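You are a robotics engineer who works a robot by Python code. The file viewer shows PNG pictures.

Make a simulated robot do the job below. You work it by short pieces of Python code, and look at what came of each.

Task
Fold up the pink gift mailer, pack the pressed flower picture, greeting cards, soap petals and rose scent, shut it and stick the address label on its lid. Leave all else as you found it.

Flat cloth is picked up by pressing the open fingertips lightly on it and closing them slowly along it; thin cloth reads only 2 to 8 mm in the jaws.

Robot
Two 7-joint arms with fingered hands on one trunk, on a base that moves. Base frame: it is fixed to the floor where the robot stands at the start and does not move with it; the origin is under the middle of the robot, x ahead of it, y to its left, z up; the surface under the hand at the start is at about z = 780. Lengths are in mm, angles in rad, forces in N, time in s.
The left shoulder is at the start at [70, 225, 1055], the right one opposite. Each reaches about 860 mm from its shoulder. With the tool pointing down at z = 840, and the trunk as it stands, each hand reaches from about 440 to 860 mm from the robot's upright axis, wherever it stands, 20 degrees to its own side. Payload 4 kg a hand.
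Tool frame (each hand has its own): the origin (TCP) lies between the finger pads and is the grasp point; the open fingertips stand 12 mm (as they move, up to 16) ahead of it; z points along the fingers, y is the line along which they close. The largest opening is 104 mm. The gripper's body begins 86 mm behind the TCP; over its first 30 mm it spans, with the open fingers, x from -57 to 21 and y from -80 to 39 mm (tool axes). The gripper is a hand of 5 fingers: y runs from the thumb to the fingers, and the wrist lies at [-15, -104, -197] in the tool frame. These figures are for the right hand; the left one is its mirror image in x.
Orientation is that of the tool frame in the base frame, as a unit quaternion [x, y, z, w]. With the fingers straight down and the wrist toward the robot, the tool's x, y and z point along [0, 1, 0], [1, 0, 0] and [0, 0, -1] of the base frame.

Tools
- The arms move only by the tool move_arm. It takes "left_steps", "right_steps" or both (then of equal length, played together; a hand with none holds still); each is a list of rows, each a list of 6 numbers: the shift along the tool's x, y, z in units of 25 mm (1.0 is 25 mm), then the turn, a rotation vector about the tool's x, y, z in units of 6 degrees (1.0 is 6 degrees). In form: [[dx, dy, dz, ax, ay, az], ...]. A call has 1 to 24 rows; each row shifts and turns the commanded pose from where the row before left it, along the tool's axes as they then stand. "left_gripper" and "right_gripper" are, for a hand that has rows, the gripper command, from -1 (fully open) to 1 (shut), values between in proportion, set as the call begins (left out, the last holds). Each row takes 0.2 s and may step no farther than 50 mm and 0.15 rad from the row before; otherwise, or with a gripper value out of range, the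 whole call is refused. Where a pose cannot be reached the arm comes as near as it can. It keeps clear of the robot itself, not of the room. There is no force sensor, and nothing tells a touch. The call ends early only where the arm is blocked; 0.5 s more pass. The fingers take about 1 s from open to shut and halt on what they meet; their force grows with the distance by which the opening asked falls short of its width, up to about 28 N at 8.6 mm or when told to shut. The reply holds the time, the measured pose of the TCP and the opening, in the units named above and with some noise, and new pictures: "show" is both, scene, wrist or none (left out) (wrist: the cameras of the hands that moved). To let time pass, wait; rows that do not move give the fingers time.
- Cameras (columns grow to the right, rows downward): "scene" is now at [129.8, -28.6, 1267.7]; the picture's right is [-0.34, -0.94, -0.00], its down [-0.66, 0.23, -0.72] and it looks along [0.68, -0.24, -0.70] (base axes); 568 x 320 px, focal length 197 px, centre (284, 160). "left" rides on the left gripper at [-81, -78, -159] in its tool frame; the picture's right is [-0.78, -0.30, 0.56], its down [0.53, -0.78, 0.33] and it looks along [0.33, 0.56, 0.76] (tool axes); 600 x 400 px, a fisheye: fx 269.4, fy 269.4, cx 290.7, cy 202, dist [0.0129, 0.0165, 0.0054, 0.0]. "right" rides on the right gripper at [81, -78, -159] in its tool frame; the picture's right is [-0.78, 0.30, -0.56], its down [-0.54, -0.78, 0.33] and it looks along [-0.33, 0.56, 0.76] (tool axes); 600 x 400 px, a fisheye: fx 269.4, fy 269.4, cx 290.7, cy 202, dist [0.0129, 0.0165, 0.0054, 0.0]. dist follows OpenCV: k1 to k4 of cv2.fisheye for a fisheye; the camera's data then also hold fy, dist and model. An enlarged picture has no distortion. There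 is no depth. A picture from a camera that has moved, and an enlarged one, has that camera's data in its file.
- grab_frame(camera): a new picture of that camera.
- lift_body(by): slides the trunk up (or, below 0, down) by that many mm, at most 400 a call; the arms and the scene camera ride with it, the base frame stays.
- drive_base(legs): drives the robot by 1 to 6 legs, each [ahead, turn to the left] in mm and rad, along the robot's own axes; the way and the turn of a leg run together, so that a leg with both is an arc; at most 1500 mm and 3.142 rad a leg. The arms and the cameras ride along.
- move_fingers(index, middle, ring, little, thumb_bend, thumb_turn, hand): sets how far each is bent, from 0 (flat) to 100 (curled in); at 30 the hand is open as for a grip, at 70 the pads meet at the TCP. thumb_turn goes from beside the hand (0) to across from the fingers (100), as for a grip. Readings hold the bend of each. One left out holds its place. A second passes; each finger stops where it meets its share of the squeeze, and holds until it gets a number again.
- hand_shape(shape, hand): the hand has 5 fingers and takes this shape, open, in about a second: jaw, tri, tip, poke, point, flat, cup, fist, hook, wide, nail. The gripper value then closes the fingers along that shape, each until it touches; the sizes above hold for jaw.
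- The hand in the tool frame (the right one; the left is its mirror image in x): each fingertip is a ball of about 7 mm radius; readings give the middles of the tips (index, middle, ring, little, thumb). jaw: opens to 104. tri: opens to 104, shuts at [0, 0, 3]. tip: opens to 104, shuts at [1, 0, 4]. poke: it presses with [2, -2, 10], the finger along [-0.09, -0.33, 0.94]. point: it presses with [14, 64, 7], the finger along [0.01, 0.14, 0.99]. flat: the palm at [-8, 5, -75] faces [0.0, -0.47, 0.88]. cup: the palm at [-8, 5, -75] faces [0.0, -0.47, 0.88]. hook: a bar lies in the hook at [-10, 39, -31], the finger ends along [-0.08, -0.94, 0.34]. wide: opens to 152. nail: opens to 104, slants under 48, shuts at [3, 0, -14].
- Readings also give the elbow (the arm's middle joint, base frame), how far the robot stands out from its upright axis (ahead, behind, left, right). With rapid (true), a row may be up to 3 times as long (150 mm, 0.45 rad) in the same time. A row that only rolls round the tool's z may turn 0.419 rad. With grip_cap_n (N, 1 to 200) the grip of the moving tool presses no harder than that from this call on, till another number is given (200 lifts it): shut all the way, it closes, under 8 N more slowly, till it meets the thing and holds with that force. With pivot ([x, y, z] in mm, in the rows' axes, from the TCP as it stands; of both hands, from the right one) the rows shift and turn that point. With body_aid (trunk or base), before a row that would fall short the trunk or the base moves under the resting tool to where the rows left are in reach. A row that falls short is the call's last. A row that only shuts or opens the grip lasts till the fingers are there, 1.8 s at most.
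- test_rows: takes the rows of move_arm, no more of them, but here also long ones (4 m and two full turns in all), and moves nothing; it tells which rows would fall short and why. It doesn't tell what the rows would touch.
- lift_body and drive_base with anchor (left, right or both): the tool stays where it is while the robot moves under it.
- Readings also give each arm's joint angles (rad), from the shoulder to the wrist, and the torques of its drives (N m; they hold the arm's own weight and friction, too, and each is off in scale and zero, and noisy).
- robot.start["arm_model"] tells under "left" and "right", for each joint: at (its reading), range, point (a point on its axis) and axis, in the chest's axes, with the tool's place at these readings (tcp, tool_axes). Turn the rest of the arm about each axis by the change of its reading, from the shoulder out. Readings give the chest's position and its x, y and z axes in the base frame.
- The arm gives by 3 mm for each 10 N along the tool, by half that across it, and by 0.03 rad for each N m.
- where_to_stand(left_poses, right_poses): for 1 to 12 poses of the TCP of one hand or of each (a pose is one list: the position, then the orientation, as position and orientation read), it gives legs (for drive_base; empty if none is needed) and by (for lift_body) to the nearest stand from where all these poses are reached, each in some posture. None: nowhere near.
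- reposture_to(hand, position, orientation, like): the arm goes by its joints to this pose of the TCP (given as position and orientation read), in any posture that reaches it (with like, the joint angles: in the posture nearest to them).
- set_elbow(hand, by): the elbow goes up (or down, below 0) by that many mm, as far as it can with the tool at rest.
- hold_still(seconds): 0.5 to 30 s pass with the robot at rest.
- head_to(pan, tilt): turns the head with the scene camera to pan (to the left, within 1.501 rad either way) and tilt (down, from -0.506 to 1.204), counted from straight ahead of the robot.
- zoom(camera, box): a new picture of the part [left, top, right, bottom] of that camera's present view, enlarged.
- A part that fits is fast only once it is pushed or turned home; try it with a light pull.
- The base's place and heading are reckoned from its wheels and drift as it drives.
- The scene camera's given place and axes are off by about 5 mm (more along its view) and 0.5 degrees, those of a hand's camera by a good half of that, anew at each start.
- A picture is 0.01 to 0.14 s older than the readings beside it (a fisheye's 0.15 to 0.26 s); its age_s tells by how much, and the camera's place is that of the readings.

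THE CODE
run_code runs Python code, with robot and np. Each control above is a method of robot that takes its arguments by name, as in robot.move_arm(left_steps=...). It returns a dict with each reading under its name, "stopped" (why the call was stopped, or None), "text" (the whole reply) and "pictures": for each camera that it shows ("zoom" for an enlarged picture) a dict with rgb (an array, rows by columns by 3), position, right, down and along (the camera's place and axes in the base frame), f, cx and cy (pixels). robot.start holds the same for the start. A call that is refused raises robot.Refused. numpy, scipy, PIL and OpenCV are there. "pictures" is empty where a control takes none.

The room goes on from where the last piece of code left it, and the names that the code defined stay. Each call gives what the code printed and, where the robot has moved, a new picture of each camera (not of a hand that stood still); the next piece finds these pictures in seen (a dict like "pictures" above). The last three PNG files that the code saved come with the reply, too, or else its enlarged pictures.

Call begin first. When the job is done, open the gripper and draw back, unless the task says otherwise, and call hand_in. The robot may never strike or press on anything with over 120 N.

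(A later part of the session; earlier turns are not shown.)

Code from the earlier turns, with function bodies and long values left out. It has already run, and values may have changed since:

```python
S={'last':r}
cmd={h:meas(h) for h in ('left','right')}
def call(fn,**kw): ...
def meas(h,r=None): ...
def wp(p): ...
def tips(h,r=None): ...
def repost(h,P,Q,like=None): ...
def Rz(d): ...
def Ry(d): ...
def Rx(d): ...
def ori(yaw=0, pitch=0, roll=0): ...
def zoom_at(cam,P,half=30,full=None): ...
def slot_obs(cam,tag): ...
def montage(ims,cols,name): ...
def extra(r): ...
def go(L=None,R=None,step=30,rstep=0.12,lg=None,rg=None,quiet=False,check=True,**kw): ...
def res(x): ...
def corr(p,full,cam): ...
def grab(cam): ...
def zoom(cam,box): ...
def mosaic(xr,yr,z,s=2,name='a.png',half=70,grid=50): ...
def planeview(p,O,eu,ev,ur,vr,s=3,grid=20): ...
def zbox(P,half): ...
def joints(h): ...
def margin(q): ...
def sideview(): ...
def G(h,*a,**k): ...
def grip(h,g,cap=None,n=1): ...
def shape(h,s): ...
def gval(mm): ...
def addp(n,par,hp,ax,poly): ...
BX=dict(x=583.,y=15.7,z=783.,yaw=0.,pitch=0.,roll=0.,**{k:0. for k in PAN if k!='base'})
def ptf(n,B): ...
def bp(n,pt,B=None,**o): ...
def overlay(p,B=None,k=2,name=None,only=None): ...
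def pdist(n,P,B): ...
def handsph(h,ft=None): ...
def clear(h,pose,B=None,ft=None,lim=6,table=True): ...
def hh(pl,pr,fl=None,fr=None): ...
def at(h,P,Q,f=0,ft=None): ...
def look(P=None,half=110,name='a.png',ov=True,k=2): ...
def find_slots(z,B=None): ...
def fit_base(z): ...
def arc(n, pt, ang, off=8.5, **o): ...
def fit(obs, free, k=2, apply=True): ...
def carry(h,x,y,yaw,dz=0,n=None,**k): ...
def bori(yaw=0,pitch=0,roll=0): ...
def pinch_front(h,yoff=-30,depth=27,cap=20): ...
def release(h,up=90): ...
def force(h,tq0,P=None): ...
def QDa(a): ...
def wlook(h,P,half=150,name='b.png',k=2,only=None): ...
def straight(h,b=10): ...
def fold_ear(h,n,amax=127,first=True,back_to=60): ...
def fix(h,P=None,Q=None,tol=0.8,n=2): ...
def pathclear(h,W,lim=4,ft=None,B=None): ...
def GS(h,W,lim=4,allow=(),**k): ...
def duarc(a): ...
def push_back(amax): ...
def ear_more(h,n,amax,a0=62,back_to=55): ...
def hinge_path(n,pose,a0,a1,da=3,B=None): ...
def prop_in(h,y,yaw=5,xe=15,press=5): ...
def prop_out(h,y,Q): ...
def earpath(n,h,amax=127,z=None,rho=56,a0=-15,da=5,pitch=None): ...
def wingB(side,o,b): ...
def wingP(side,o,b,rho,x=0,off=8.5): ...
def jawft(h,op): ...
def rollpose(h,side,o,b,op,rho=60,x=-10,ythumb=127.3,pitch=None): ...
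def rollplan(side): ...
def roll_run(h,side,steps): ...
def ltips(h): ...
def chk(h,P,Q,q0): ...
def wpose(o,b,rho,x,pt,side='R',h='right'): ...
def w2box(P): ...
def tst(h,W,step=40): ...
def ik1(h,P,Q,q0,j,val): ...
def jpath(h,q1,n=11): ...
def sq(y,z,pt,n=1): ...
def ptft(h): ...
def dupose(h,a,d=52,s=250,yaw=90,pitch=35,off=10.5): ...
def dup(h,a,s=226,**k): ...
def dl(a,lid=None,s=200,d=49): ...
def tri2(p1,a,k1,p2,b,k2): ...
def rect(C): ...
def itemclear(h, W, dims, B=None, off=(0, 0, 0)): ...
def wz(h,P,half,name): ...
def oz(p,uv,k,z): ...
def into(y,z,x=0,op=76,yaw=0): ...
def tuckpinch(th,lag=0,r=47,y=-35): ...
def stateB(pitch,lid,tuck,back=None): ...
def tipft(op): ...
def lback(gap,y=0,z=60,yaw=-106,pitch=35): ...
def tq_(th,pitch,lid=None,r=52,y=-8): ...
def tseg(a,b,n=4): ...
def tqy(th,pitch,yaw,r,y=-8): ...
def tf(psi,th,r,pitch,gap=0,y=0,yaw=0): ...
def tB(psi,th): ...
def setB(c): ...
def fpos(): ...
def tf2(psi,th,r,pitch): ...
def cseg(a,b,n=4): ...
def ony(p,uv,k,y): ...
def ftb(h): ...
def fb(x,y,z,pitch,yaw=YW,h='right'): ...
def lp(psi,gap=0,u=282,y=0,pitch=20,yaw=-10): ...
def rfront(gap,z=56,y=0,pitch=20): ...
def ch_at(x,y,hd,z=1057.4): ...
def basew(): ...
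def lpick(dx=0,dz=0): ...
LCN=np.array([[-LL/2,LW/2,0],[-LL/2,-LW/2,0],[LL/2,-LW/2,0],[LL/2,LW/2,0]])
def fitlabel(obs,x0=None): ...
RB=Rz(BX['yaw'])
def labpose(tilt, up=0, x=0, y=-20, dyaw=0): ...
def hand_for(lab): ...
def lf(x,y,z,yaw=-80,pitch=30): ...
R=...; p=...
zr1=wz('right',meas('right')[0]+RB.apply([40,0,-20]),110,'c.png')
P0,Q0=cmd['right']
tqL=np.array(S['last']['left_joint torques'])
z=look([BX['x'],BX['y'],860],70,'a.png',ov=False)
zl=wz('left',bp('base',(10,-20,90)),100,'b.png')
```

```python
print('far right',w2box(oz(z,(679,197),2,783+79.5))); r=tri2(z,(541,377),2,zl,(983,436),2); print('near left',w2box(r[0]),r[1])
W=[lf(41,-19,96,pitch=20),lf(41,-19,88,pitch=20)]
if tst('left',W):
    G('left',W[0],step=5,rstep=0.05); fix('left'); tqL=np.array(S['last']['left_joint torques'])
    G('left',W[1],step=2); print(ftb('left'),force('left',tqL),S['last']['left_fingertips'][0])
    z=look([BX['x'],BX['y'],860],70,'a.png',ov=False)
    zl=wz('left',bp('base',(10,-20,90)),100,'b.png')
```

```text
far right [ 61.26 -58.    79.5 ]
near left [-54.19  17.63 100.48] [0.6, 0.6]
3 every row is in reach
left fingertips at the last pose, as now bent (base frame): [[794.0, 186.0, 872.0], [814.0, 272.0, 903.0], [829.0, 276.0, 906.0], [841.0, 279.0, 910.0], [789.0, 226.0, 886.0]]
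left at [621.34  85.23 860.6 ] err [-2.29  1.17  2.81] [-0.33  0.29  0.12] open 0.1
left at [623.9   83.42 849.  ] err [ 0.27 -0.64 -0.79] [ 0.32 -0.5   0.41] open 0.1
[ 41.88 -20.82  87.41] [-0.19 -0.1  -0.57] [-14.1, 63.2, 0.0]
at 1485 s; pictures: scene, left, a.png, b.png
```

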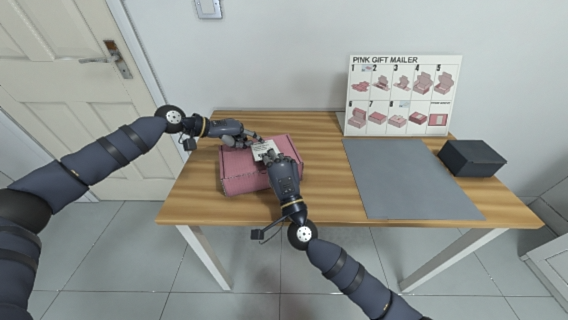

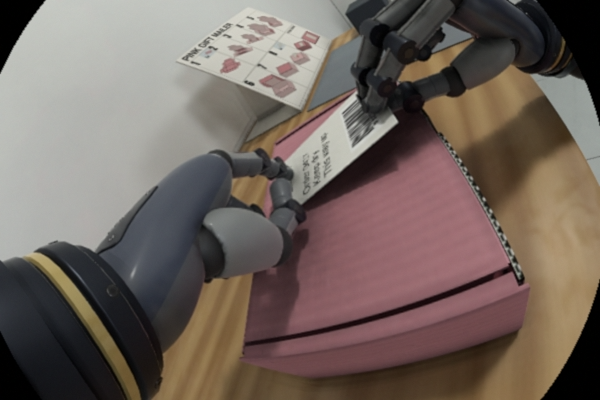

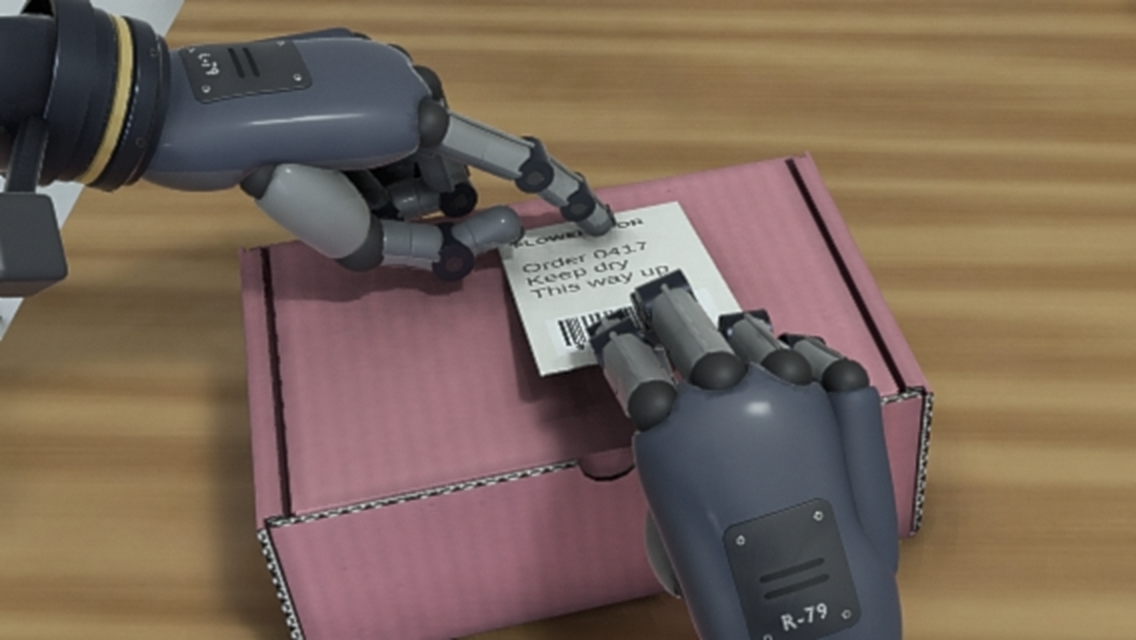

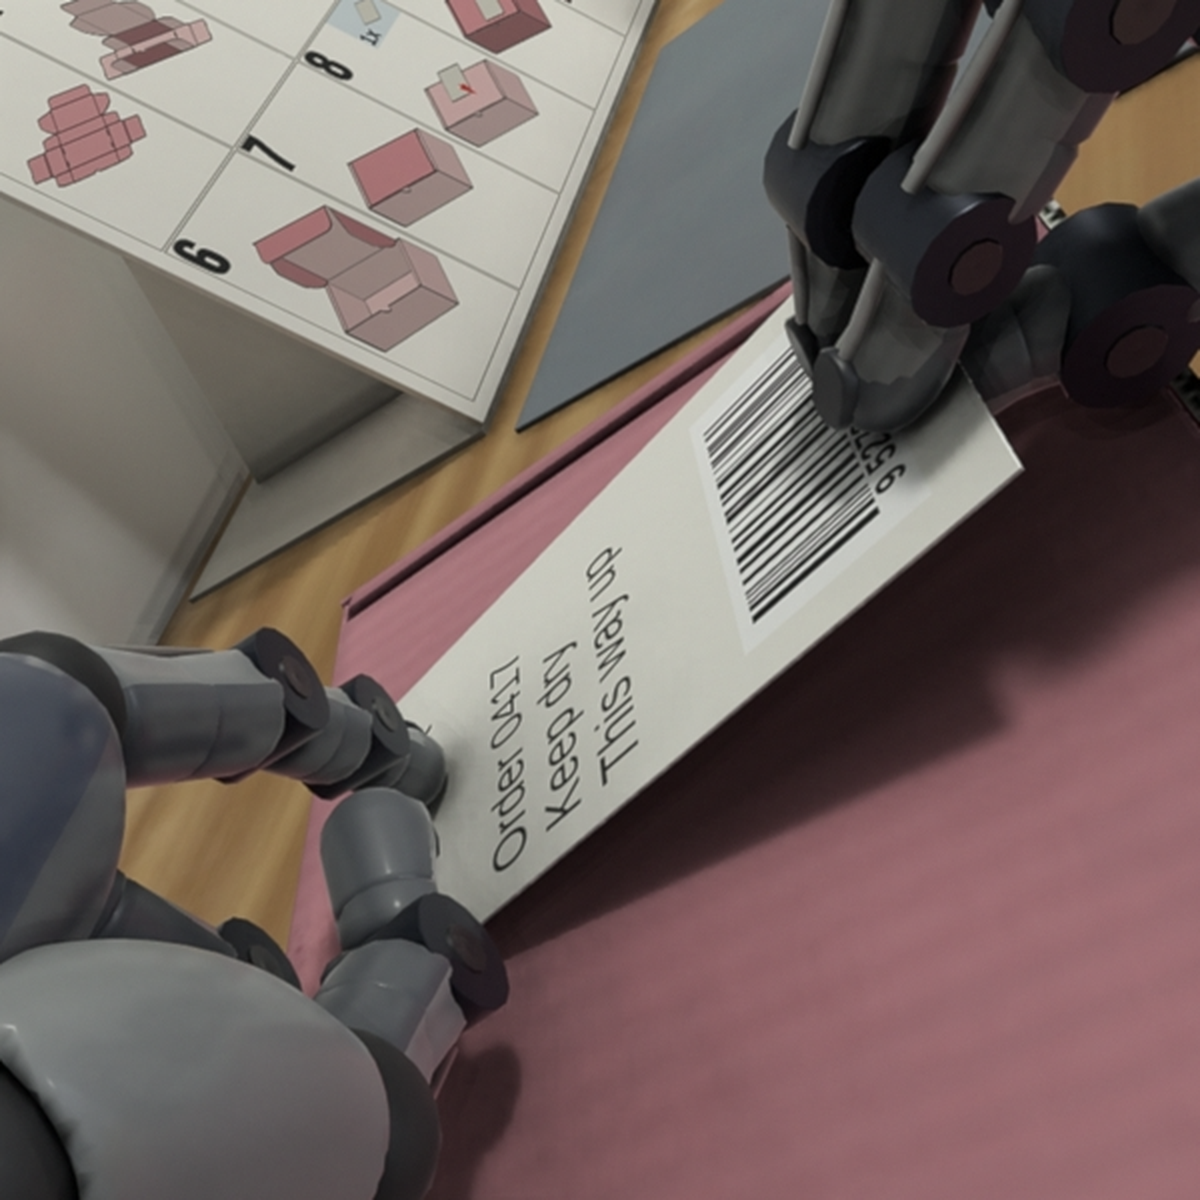

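```python
G('left',lf(41,-19,86,pitch=20),step=2); print(ftb('left'),force('left',tqL),S['last']['left_fingertips'][0])
print(S['last']['right_bend'],S['last']['right_fingertips'])
call('move_fingers',index=55,middle=55,hand='right')
print(S['last']['right_bend'],S['last']['right_fingertips'])
z=look([BX['x'],BX['y'],860],70,'a.png',ov=False)
zl=wz('left',bp('base',(-10,-20,90)),100,'b.png')
```

```text
left at [623.45  83.44 848.4 ] err [-0.17 -0.62  0.61] [ 0.05 -0.5   0.39] open 0.1
[ 41.6  -21.31  87.36] [-0.31 -0.77 -1.83] [-14.1, 64.0, 0.0]
[70.0, 71.0, 100.0, 100.0, 70.0, 100.0] [[8.9, 5.8, 3.4], [-8.4, 4.8, 4.1], [-24.9, -4.3, -64.6], [-37.2, -6.4, -71.1], [0.8, -4.7, 2.6]]
[62.0, 62.0, 100.0, 100.0, 71.0, 100.0] [[10.4, 17.7, 3.5], [-5.8, 16.6, 4.1], [-24.9, -4.3, -64.6], [-36.2, -5.2, -71.6], [0.8, -4.7, 2.6]]
at 1487 s; pictures: scene, right, left, a.png, b.png
```

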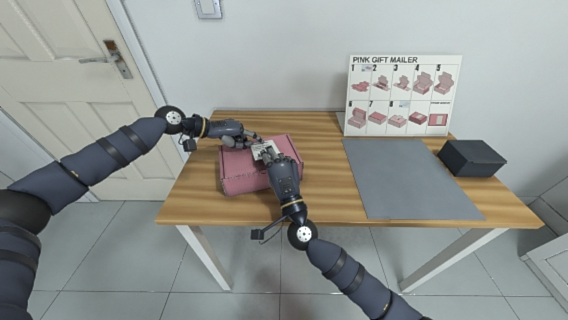

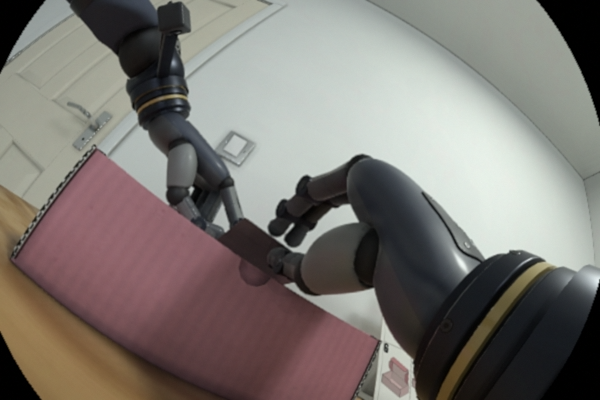

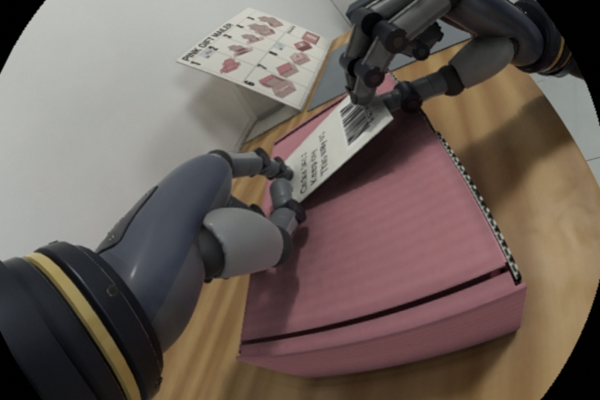

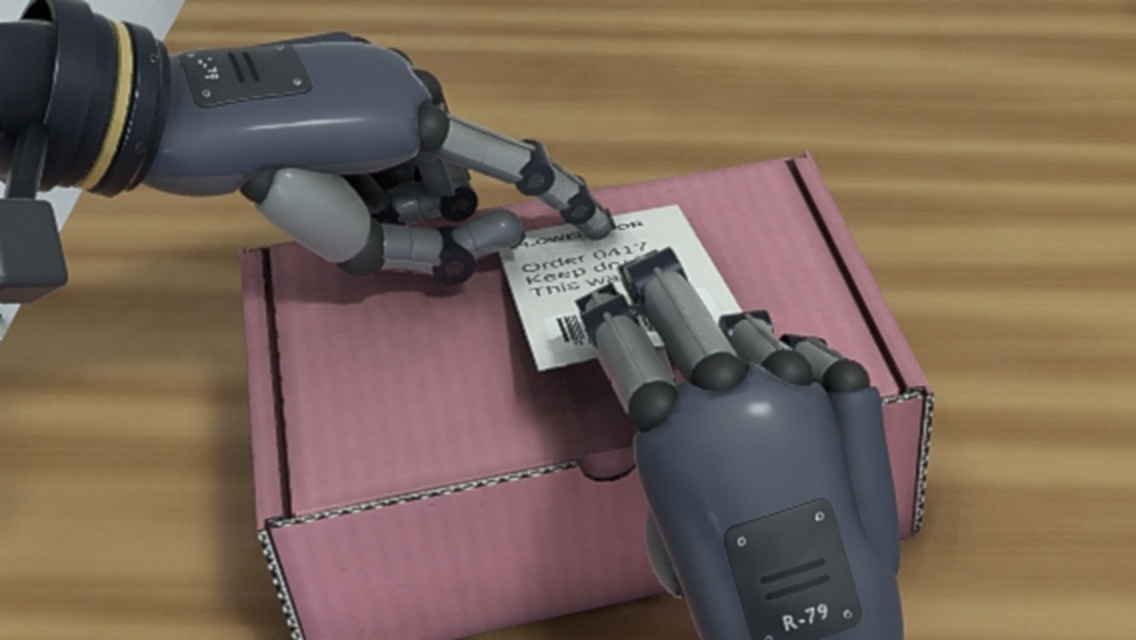

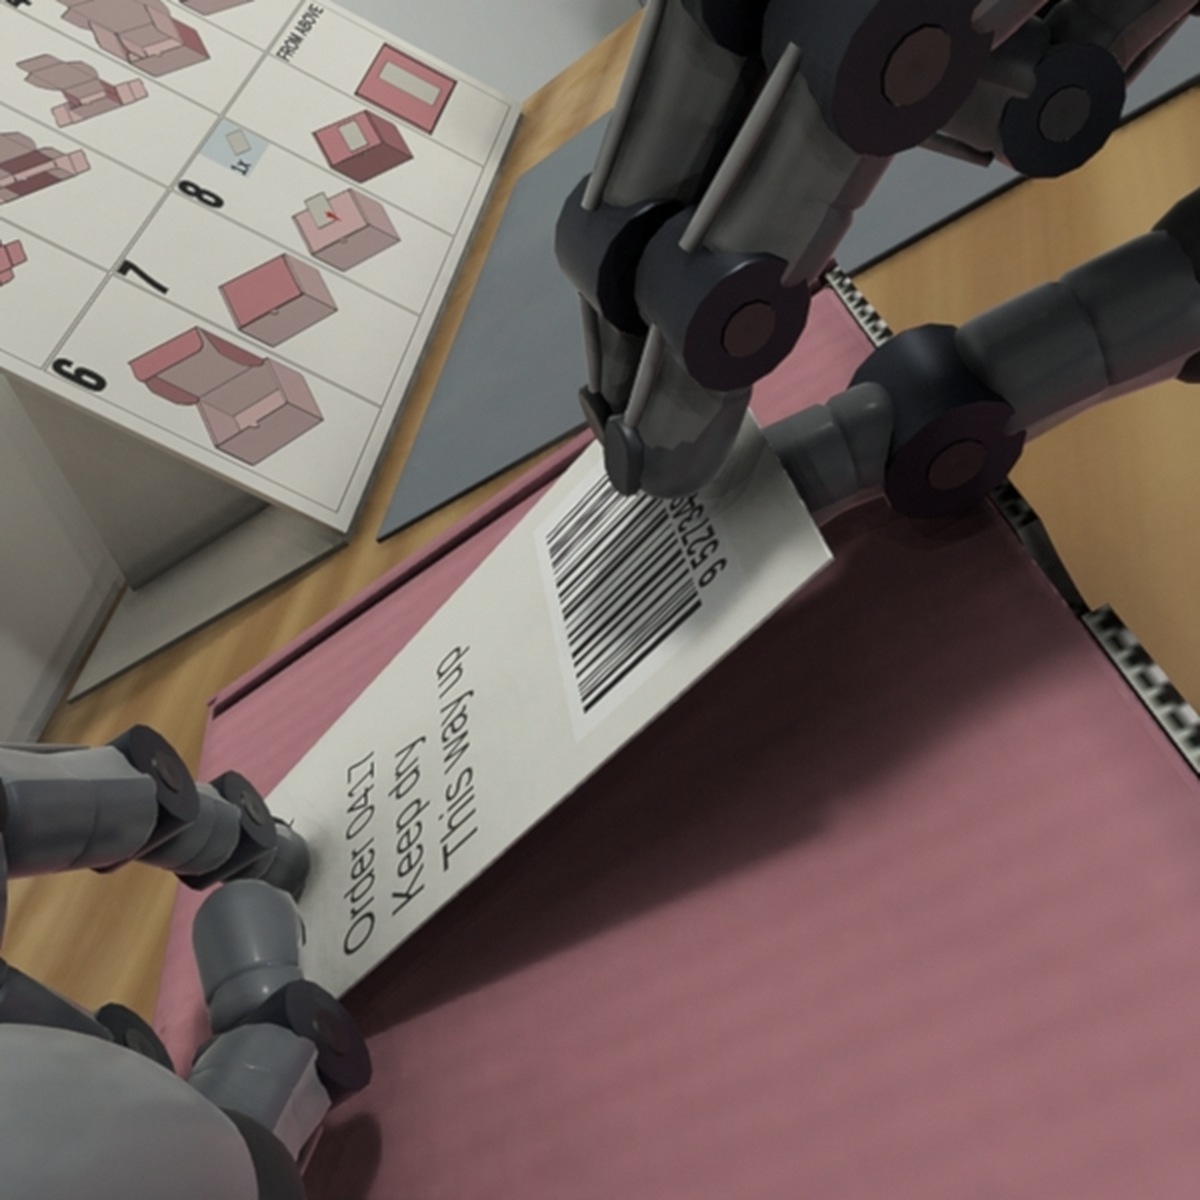

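```python
P0,Q0=cmd['right']
G('right',[(P0+RB.apply([-10,0,0]),Q0),(P0+RB.apply([-22,0,1]),Q0)],step=2)
print(S['last']['right_bend'])
z=look([BX['x'],BX['y'],860],70,'a.png',ov=False)
zl=wz('left',bp('base',(-10,-20,90)),100,'b.png')
```

```text
right at [528.31  -9.09 885.5 ] err [-1.1   0.12  0.03] [0.17 0.21 0.08] open 17.1
[55.0, 55.0, 100.0, 100.0, 74.0, 100.0]
at 1490 s; pictures: scene, right, left, a.png, b.png
```

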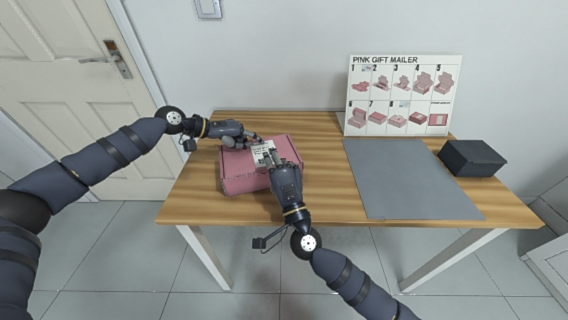

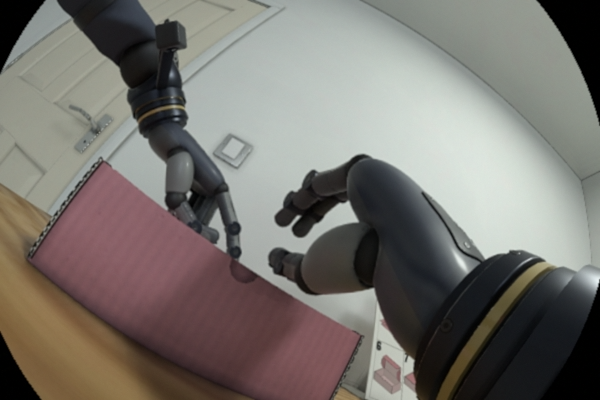

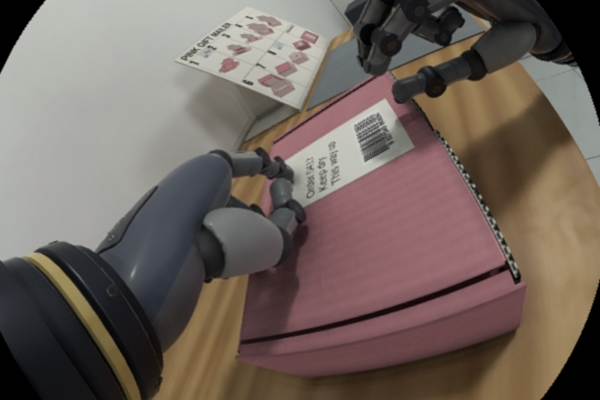

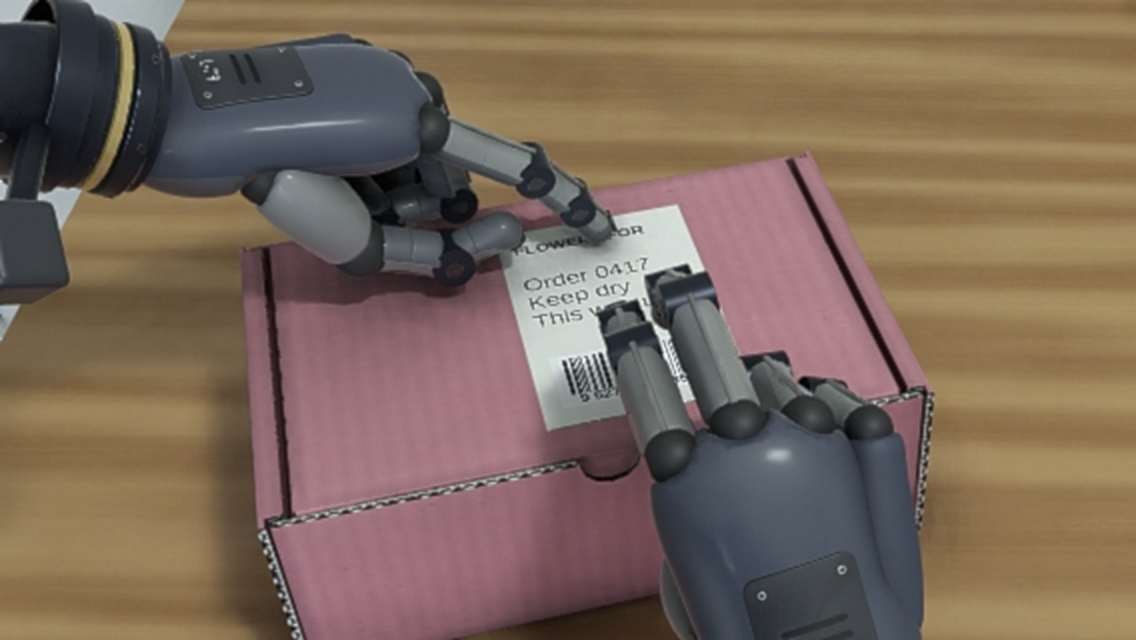

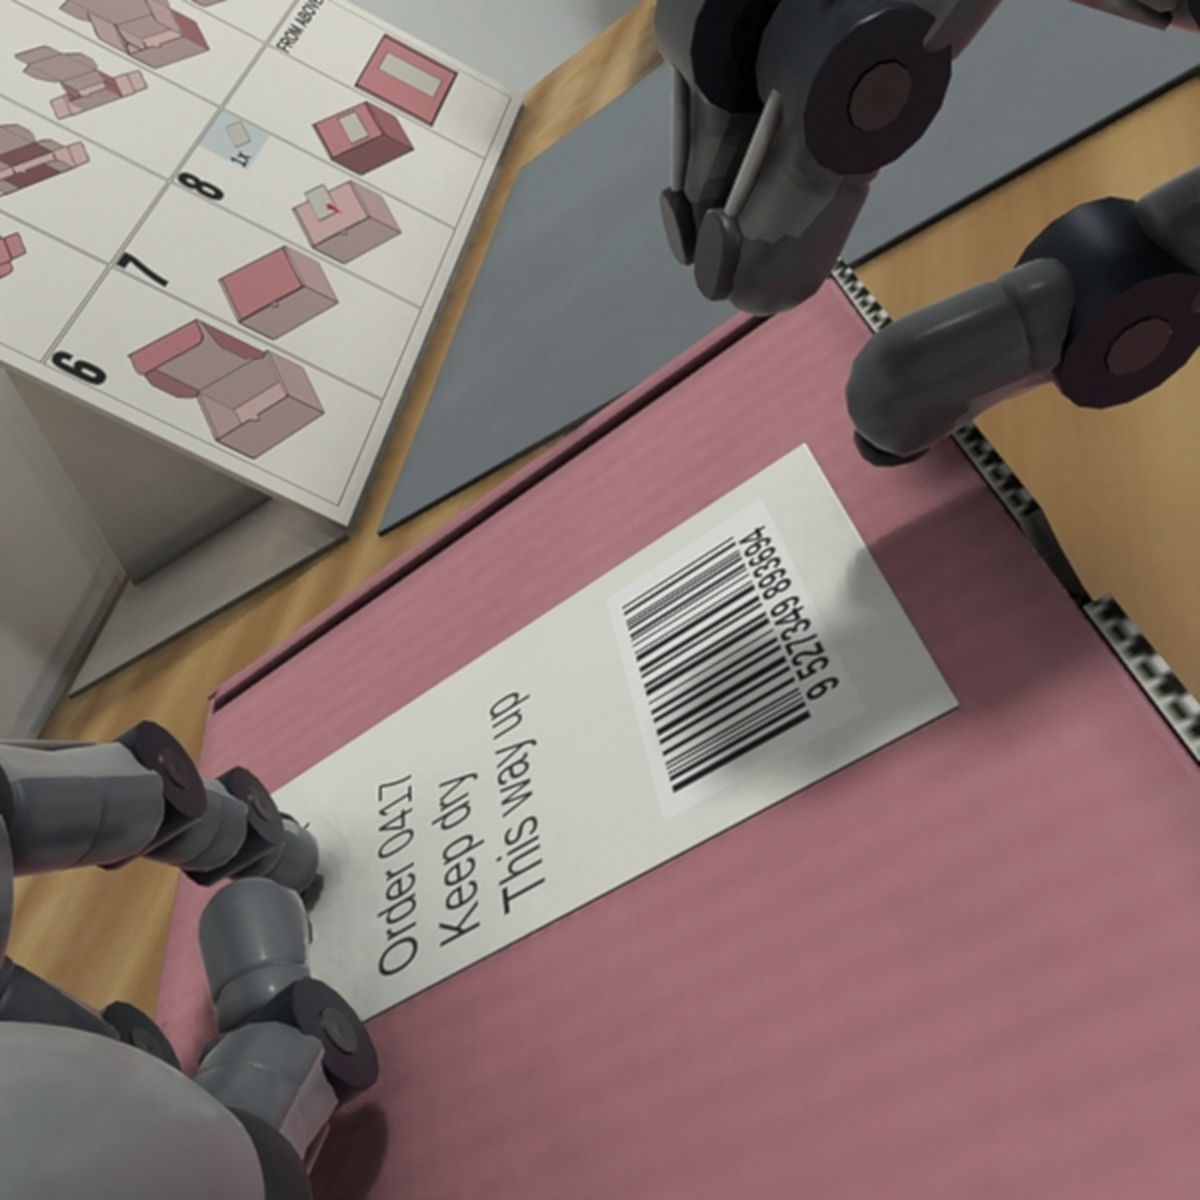

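```python
P0,Q0=cmd['right']
W=[(P0+RB.apply([-10,0,20]),Q0),(np.array([520,-130,950.]),ori(10,60)),(np.array([520,-230,960.]),ori(10,50))]
if tst('right',W):
    print(pathclear('right',W,5))
    G('right',W,step=20)
def press(x,y,zs,fmax=8,pitch=20):
    G('left',lf(x,y,96,pitch=pitch),step=10,quiet=True)
    tq=np.array(S['last']['left_joint torques']); out=[]
    for zz in zs:
        G('left',lf(x,y,zz,pitch=pitch),step=3,quiet=True); f=force('left',tq); out.append((zz,round(float(ftb('left')[2]),1),round(float(f[2]),1)))
        if abs(f[2])>fmax: break
    print((x,y),out)
press(41,-19,[86,83,80,77])
z=look([BX['x'],BX['y'],860],70,'a.png',ov=False)
zl=wz('left',bp('base',(-10,-20,90)),130,'b.png')
```

```text
8 every row is in reach
right fingertips at the last pose, as now bent (base frame): [[604.0, 3.0, 977.0], [600.0, -14.0, 978.0], [526.0, -11.0, 998.0], [518.0, -20.0, 1002.0], [582.0, 2.0, 954.0]]
{}
right at [ 520.3  -229.07  961.  ] err [0.3  0.93 1.  ] [ 0.17 -0.2   0.39] open 16.5
(41, -19) [(86, 85.9, -0.1), (83, 84.3, -1.1), (80, 84.7, -2.6), (77, 83.1, -4.6)]
at 1497 s; pictures: scene, right, left, a.png, b.png
```

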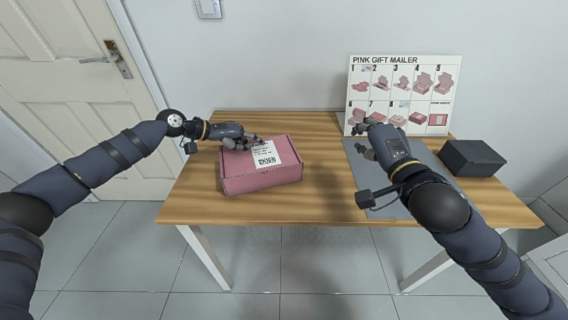

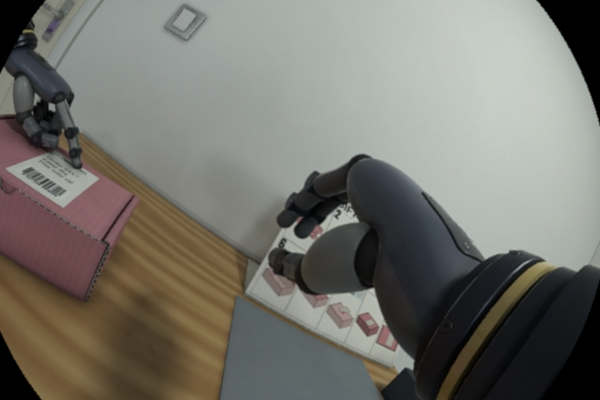

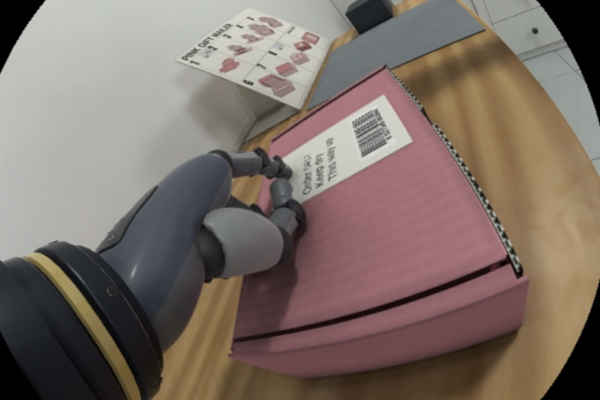

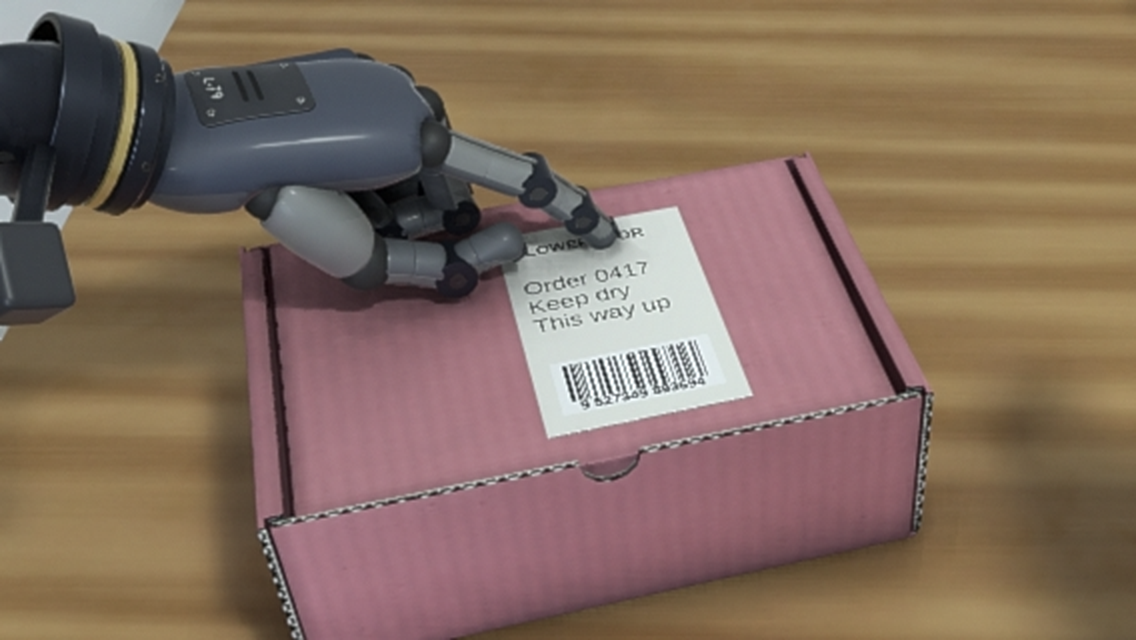

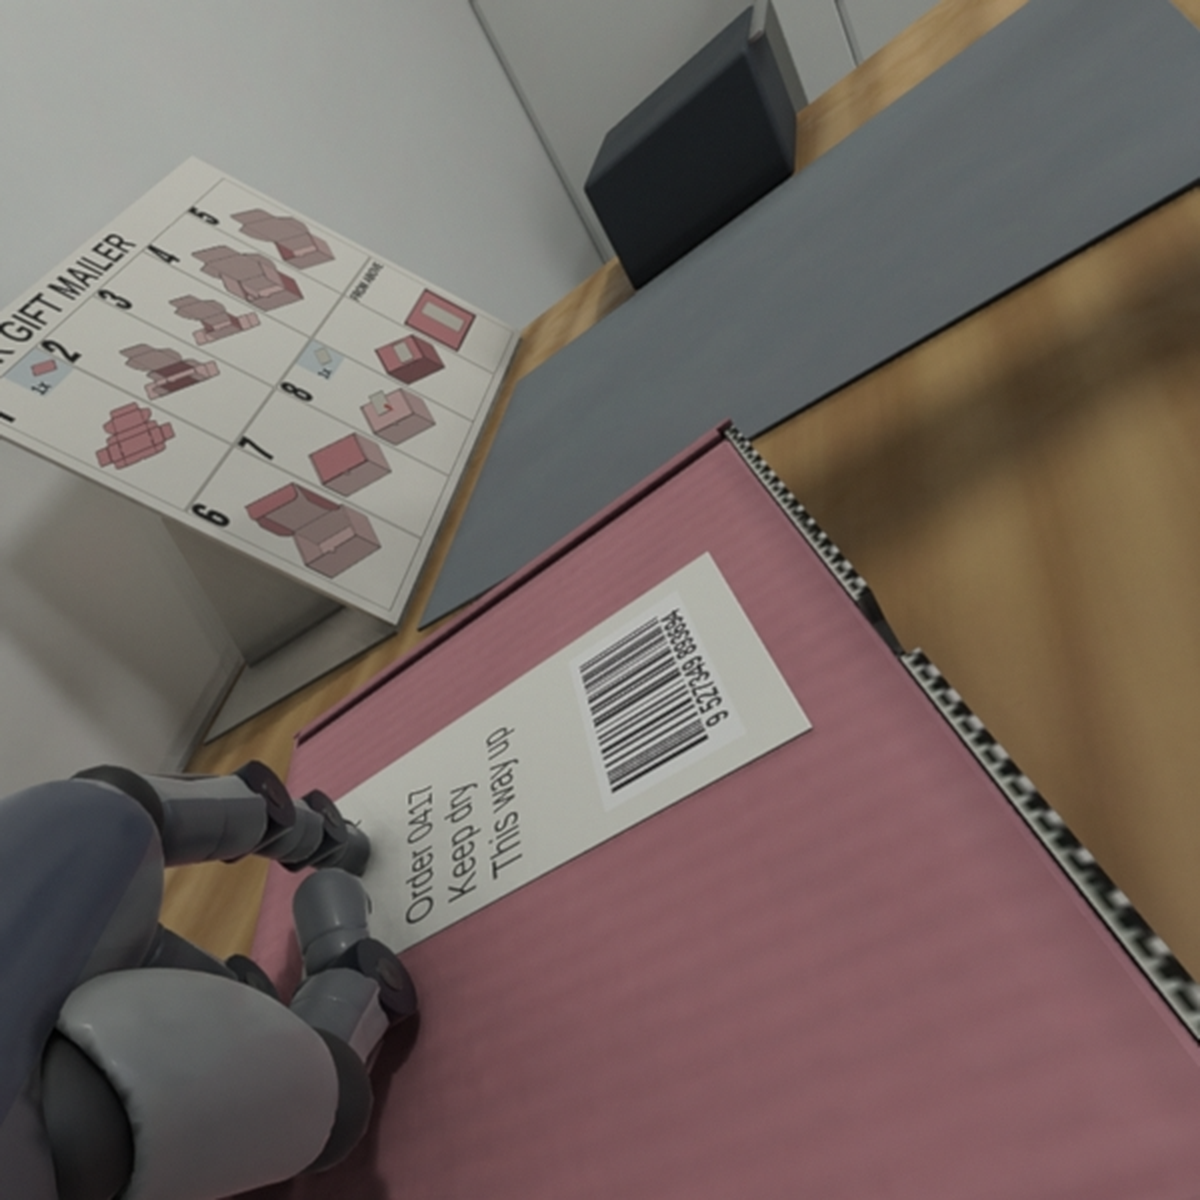

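```python
G('left',lf(41,-19,97,pitch=20),step=5,quiet=True)
pts=[(0,-20),(42,5),(42,-45),(0,-45),(-42,-45),(-42,-20),(-42,5),(0,5)]
ok=tst('left',[lf(x,y,zz,pitch=10) for x,y in pts for zz in (96,74)])
if ok:
    def press(x,y,zs,fmax=6.5,pitch=10):
        G('left',lf(x,y,95,pitch=pitch),step=15,quiet=True)
        tq=np.array(S['last']['left_joint torques']); out=[]
        for zz in zs:
            G('left',lf(x,y,zz,pitch=pitch),step=4,quiet=True); f=force('left',tq); out.append((zz,round(float(ftb('left')[2]),1),round(float(f[2]),1)))
            if abs(f[2])>fmax: break
        call('hold_still',seconds=1)
        print((x,y),out)
    press(0,-20,[83,79,76,74,72])
    z=look([BX['x'],BX['y'],860],70,'a.png',ov=False)
    zl=wz('left',bp('base',(-10,-20,90)),130,'b.png')
```

```text
22 every row is in reach
left fingertips at the last pose, as now bent (base frame): [[758.0, 214.0, 857.0], [777.0, 293.0, 902.0], [792.0, 297.0, 906.0], [803.0, 299.0, 911.0], [752.0, 250.0, 878.0]]
(0, -20) [(83, 83.3, -0.1), (79, 80.0, -2.6), (76, 81.5, -4.8), (74, 81.4, -6.5)]
at 1503 s; pictures: scene, left, a.png, b.png
```

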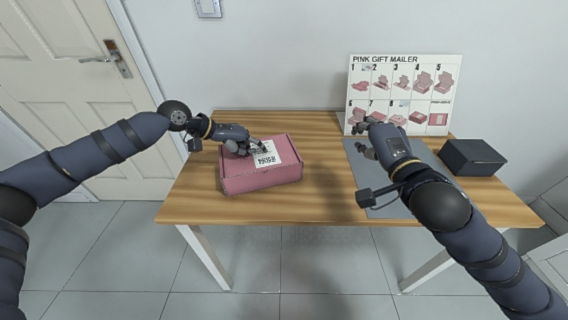

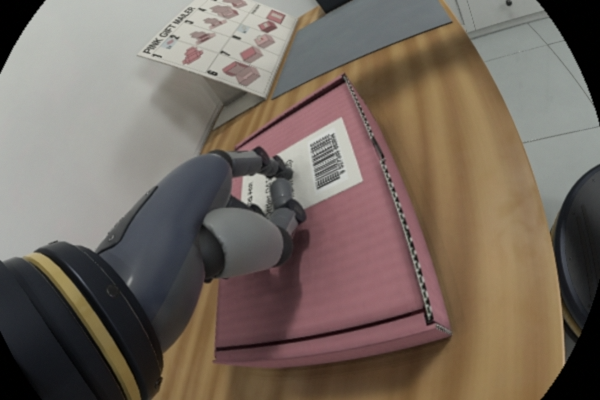

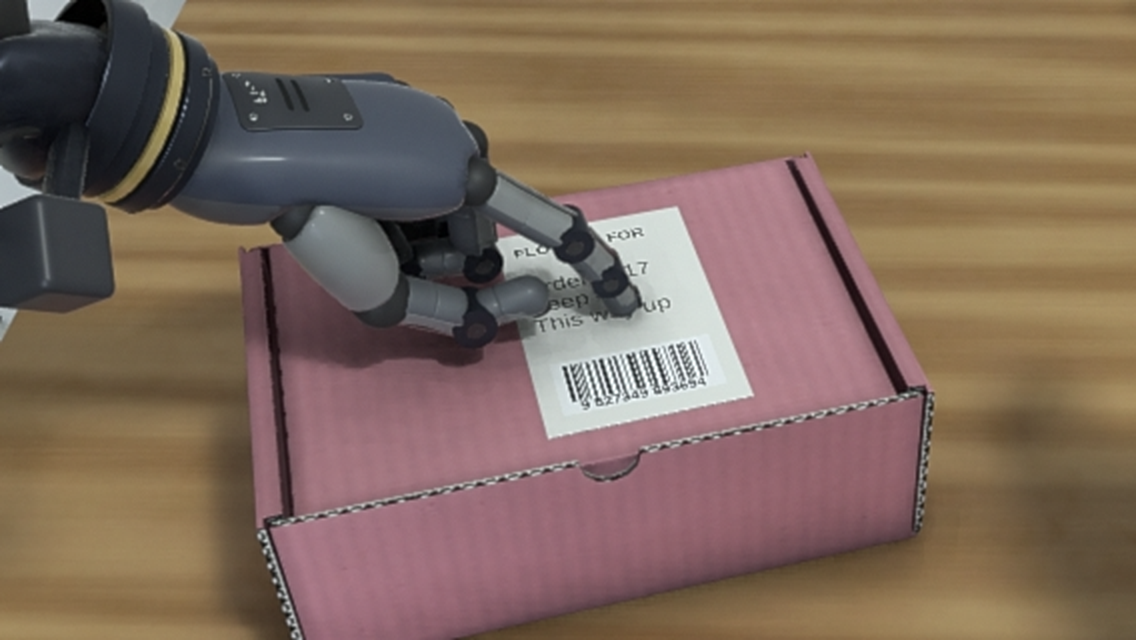

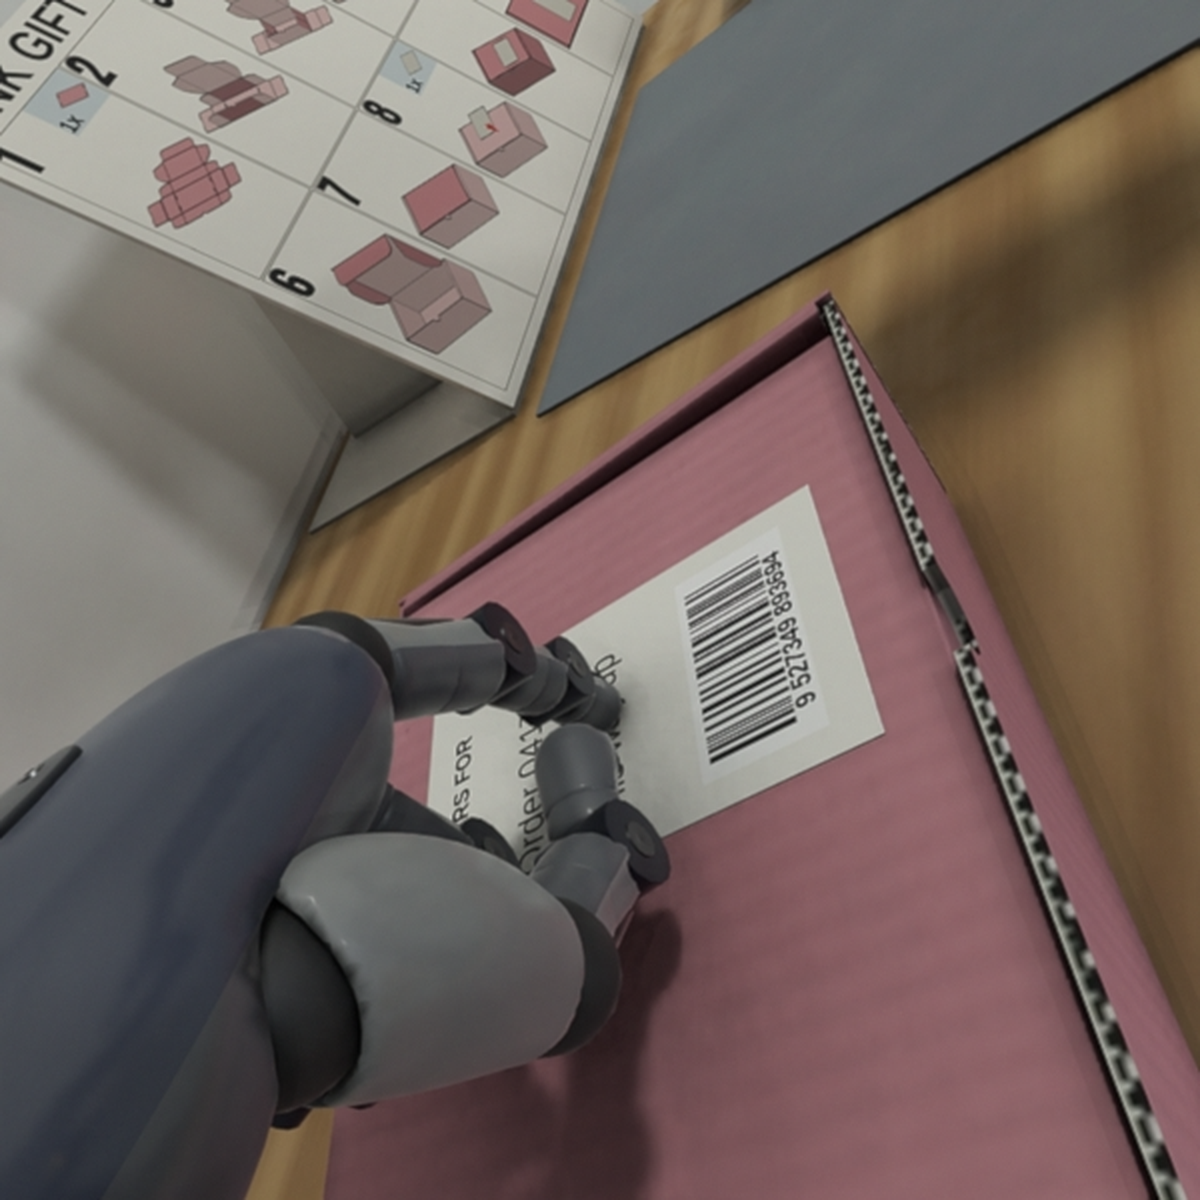

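```python
last=(0,-20)
for x,y in pts[1:]:
    G('left',lf(*last,95,pitch=10),step=8,quiet=True)
    z0=81+x*0.035
    press(x,y,[round(z0-2,1),round(z0-5,1),round(z0-7,1),round(z0-9,1)],fmax=6)
    last=(x,y)
G('left',lf(*last,110,pitch=10),step=8,quiet=True)
z=look([BX['x'],BX['y'],860],70,'a.png',ov=False)
zl=wz('left',bp('base',(-10,-20,90)),130,'b.png')
```

```text
(42, 5) [(80.5, 84.0, -1.7), (77.5, 82.1, -4.3), (75.5, 80.2, -6.2)]
(42, -45) [(80.5, 83.4, -1.6), (77.5, 82.2, -4.2), (75.5, 81.6, -6.2)]
(0, -45) [(79.0, 80.6, -1.5), (76.0, 80.6, -3.3), (74.0, 80.9, -5.2), (72.0, 79.9, -6.9)]
(-42, -45) [(77.5, 81.1, -2.7), (74.5, 79.8, -5.3), (72.5, 78.5, -6.0)]
(-42, -20) [(77.5, 79.3, -1.7), (74.5, 79.7, -3.8), (72.5, 79.7, -6.0)]
(-42, 5) [(77.5, 79.3, -1.8), (74.5, 79.0, -3.7), (72.5, 78.5, -4.8), (70.5, 78.5, -7.3)]
(0, 5) [(79.0, 80.7, -2.0), (76.0, 82.6, -3.0), (74.0, 79.9, -4.3), (72.0, 80.1, -5.9)]
at 1545 s; pictures: scene, left, a.png, b.png
```

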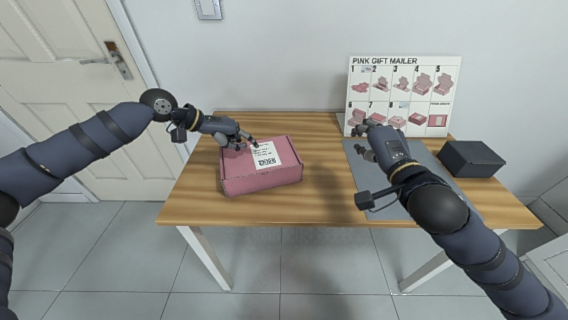

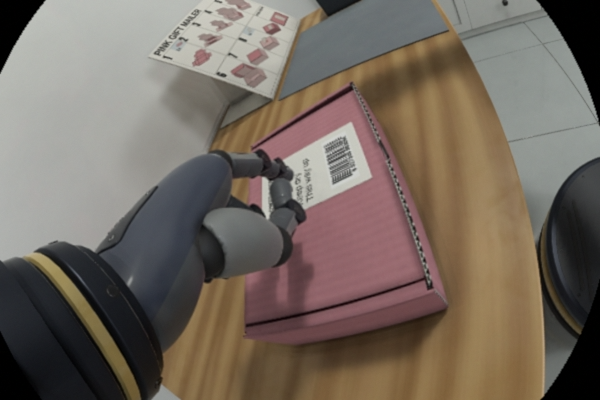

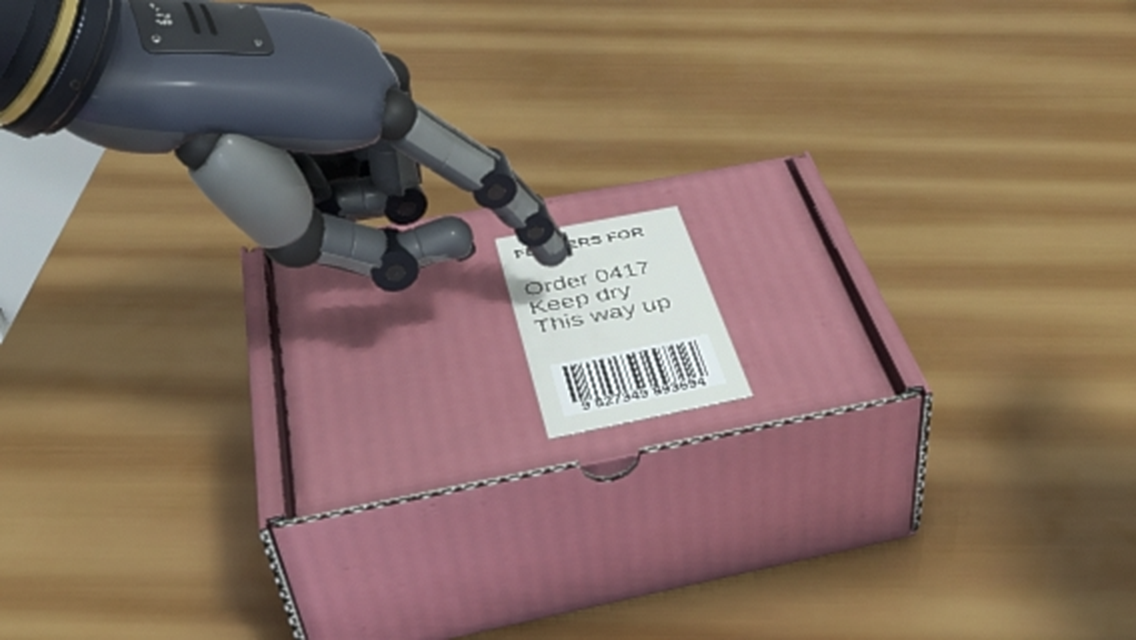

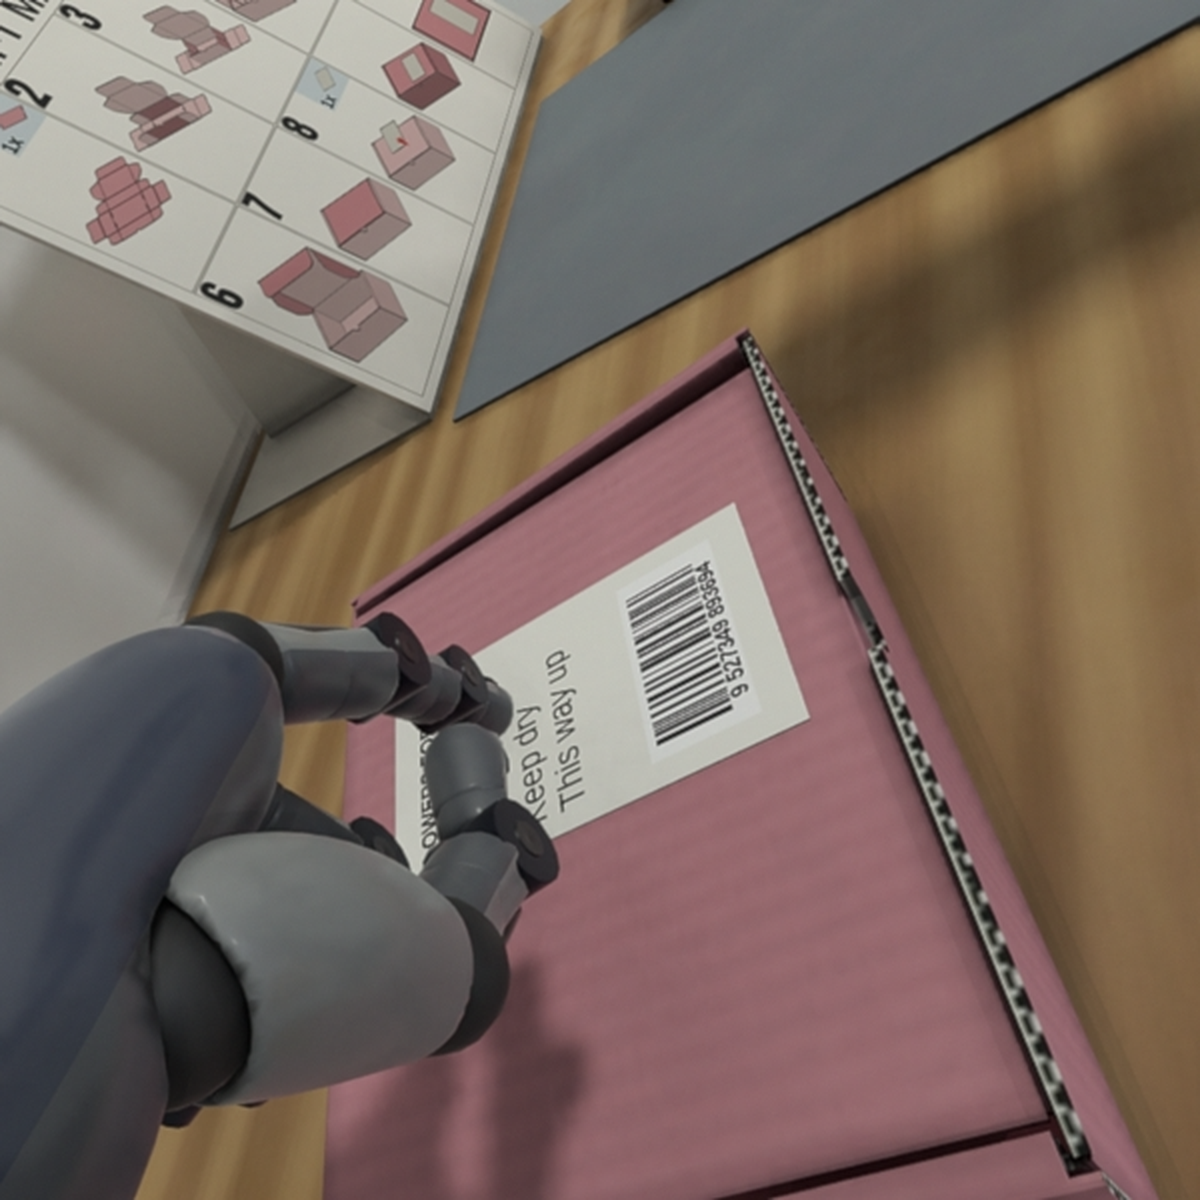

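```python
def labcorners(zz):
    im=zz['rgb'].astype(float); m=((im.min(2)>165)&(im.max(2)-im.min(2)<30)).astype(np.uint8)
    m[:60]=0; m[:,:200]=0
    import cv2
    cs,_=cv2.findContours(m,cv2.RETR_EXTERNAL,cv2.CHAIN_APPROX_NONE); c=max(cs,key=cv2.contourArea)[:,0]
    return [tuple(int(v) for v in c[np.argmax(c@np.array(d))]) for d in [(-1,1.5),(1,0.6),(0.6,-1)]]
print(labcorners(z))
G('left',[lf(0,-10,95,pitch=10),lf(0,-10,79,pitch=10)],step=6,quiet=True)
G('left',lf(-10,-10,78.7,pitch=10),step=2,quiet=True); print(ftb('left'))
zt=look([BX['x'],BX['y'],860],70,'b.png',ov=False); print(labcorners(zt))
G('left',lf(-10,-10,100,pitch=10),step=6,quiet=True)
G('left',[lf(0,60,150,pitch=15),(np.array([540,300,990.]),ori(-60,25))],step=20,quiet=True)
z=look([BX['x'],BX['y'],860],70,'a.png',ov=False); print(labcorners(z))
```

```text
[(274, 218), (376, 197), (338, 103)]
[ -7.37 -11.83  81.05]
[(274, 218), (375, 197), (337, 103)]
[(274, 218), (375, 197), (338, 103)]
at 1553 s; pictures: scene, left, b.png, a.png
```

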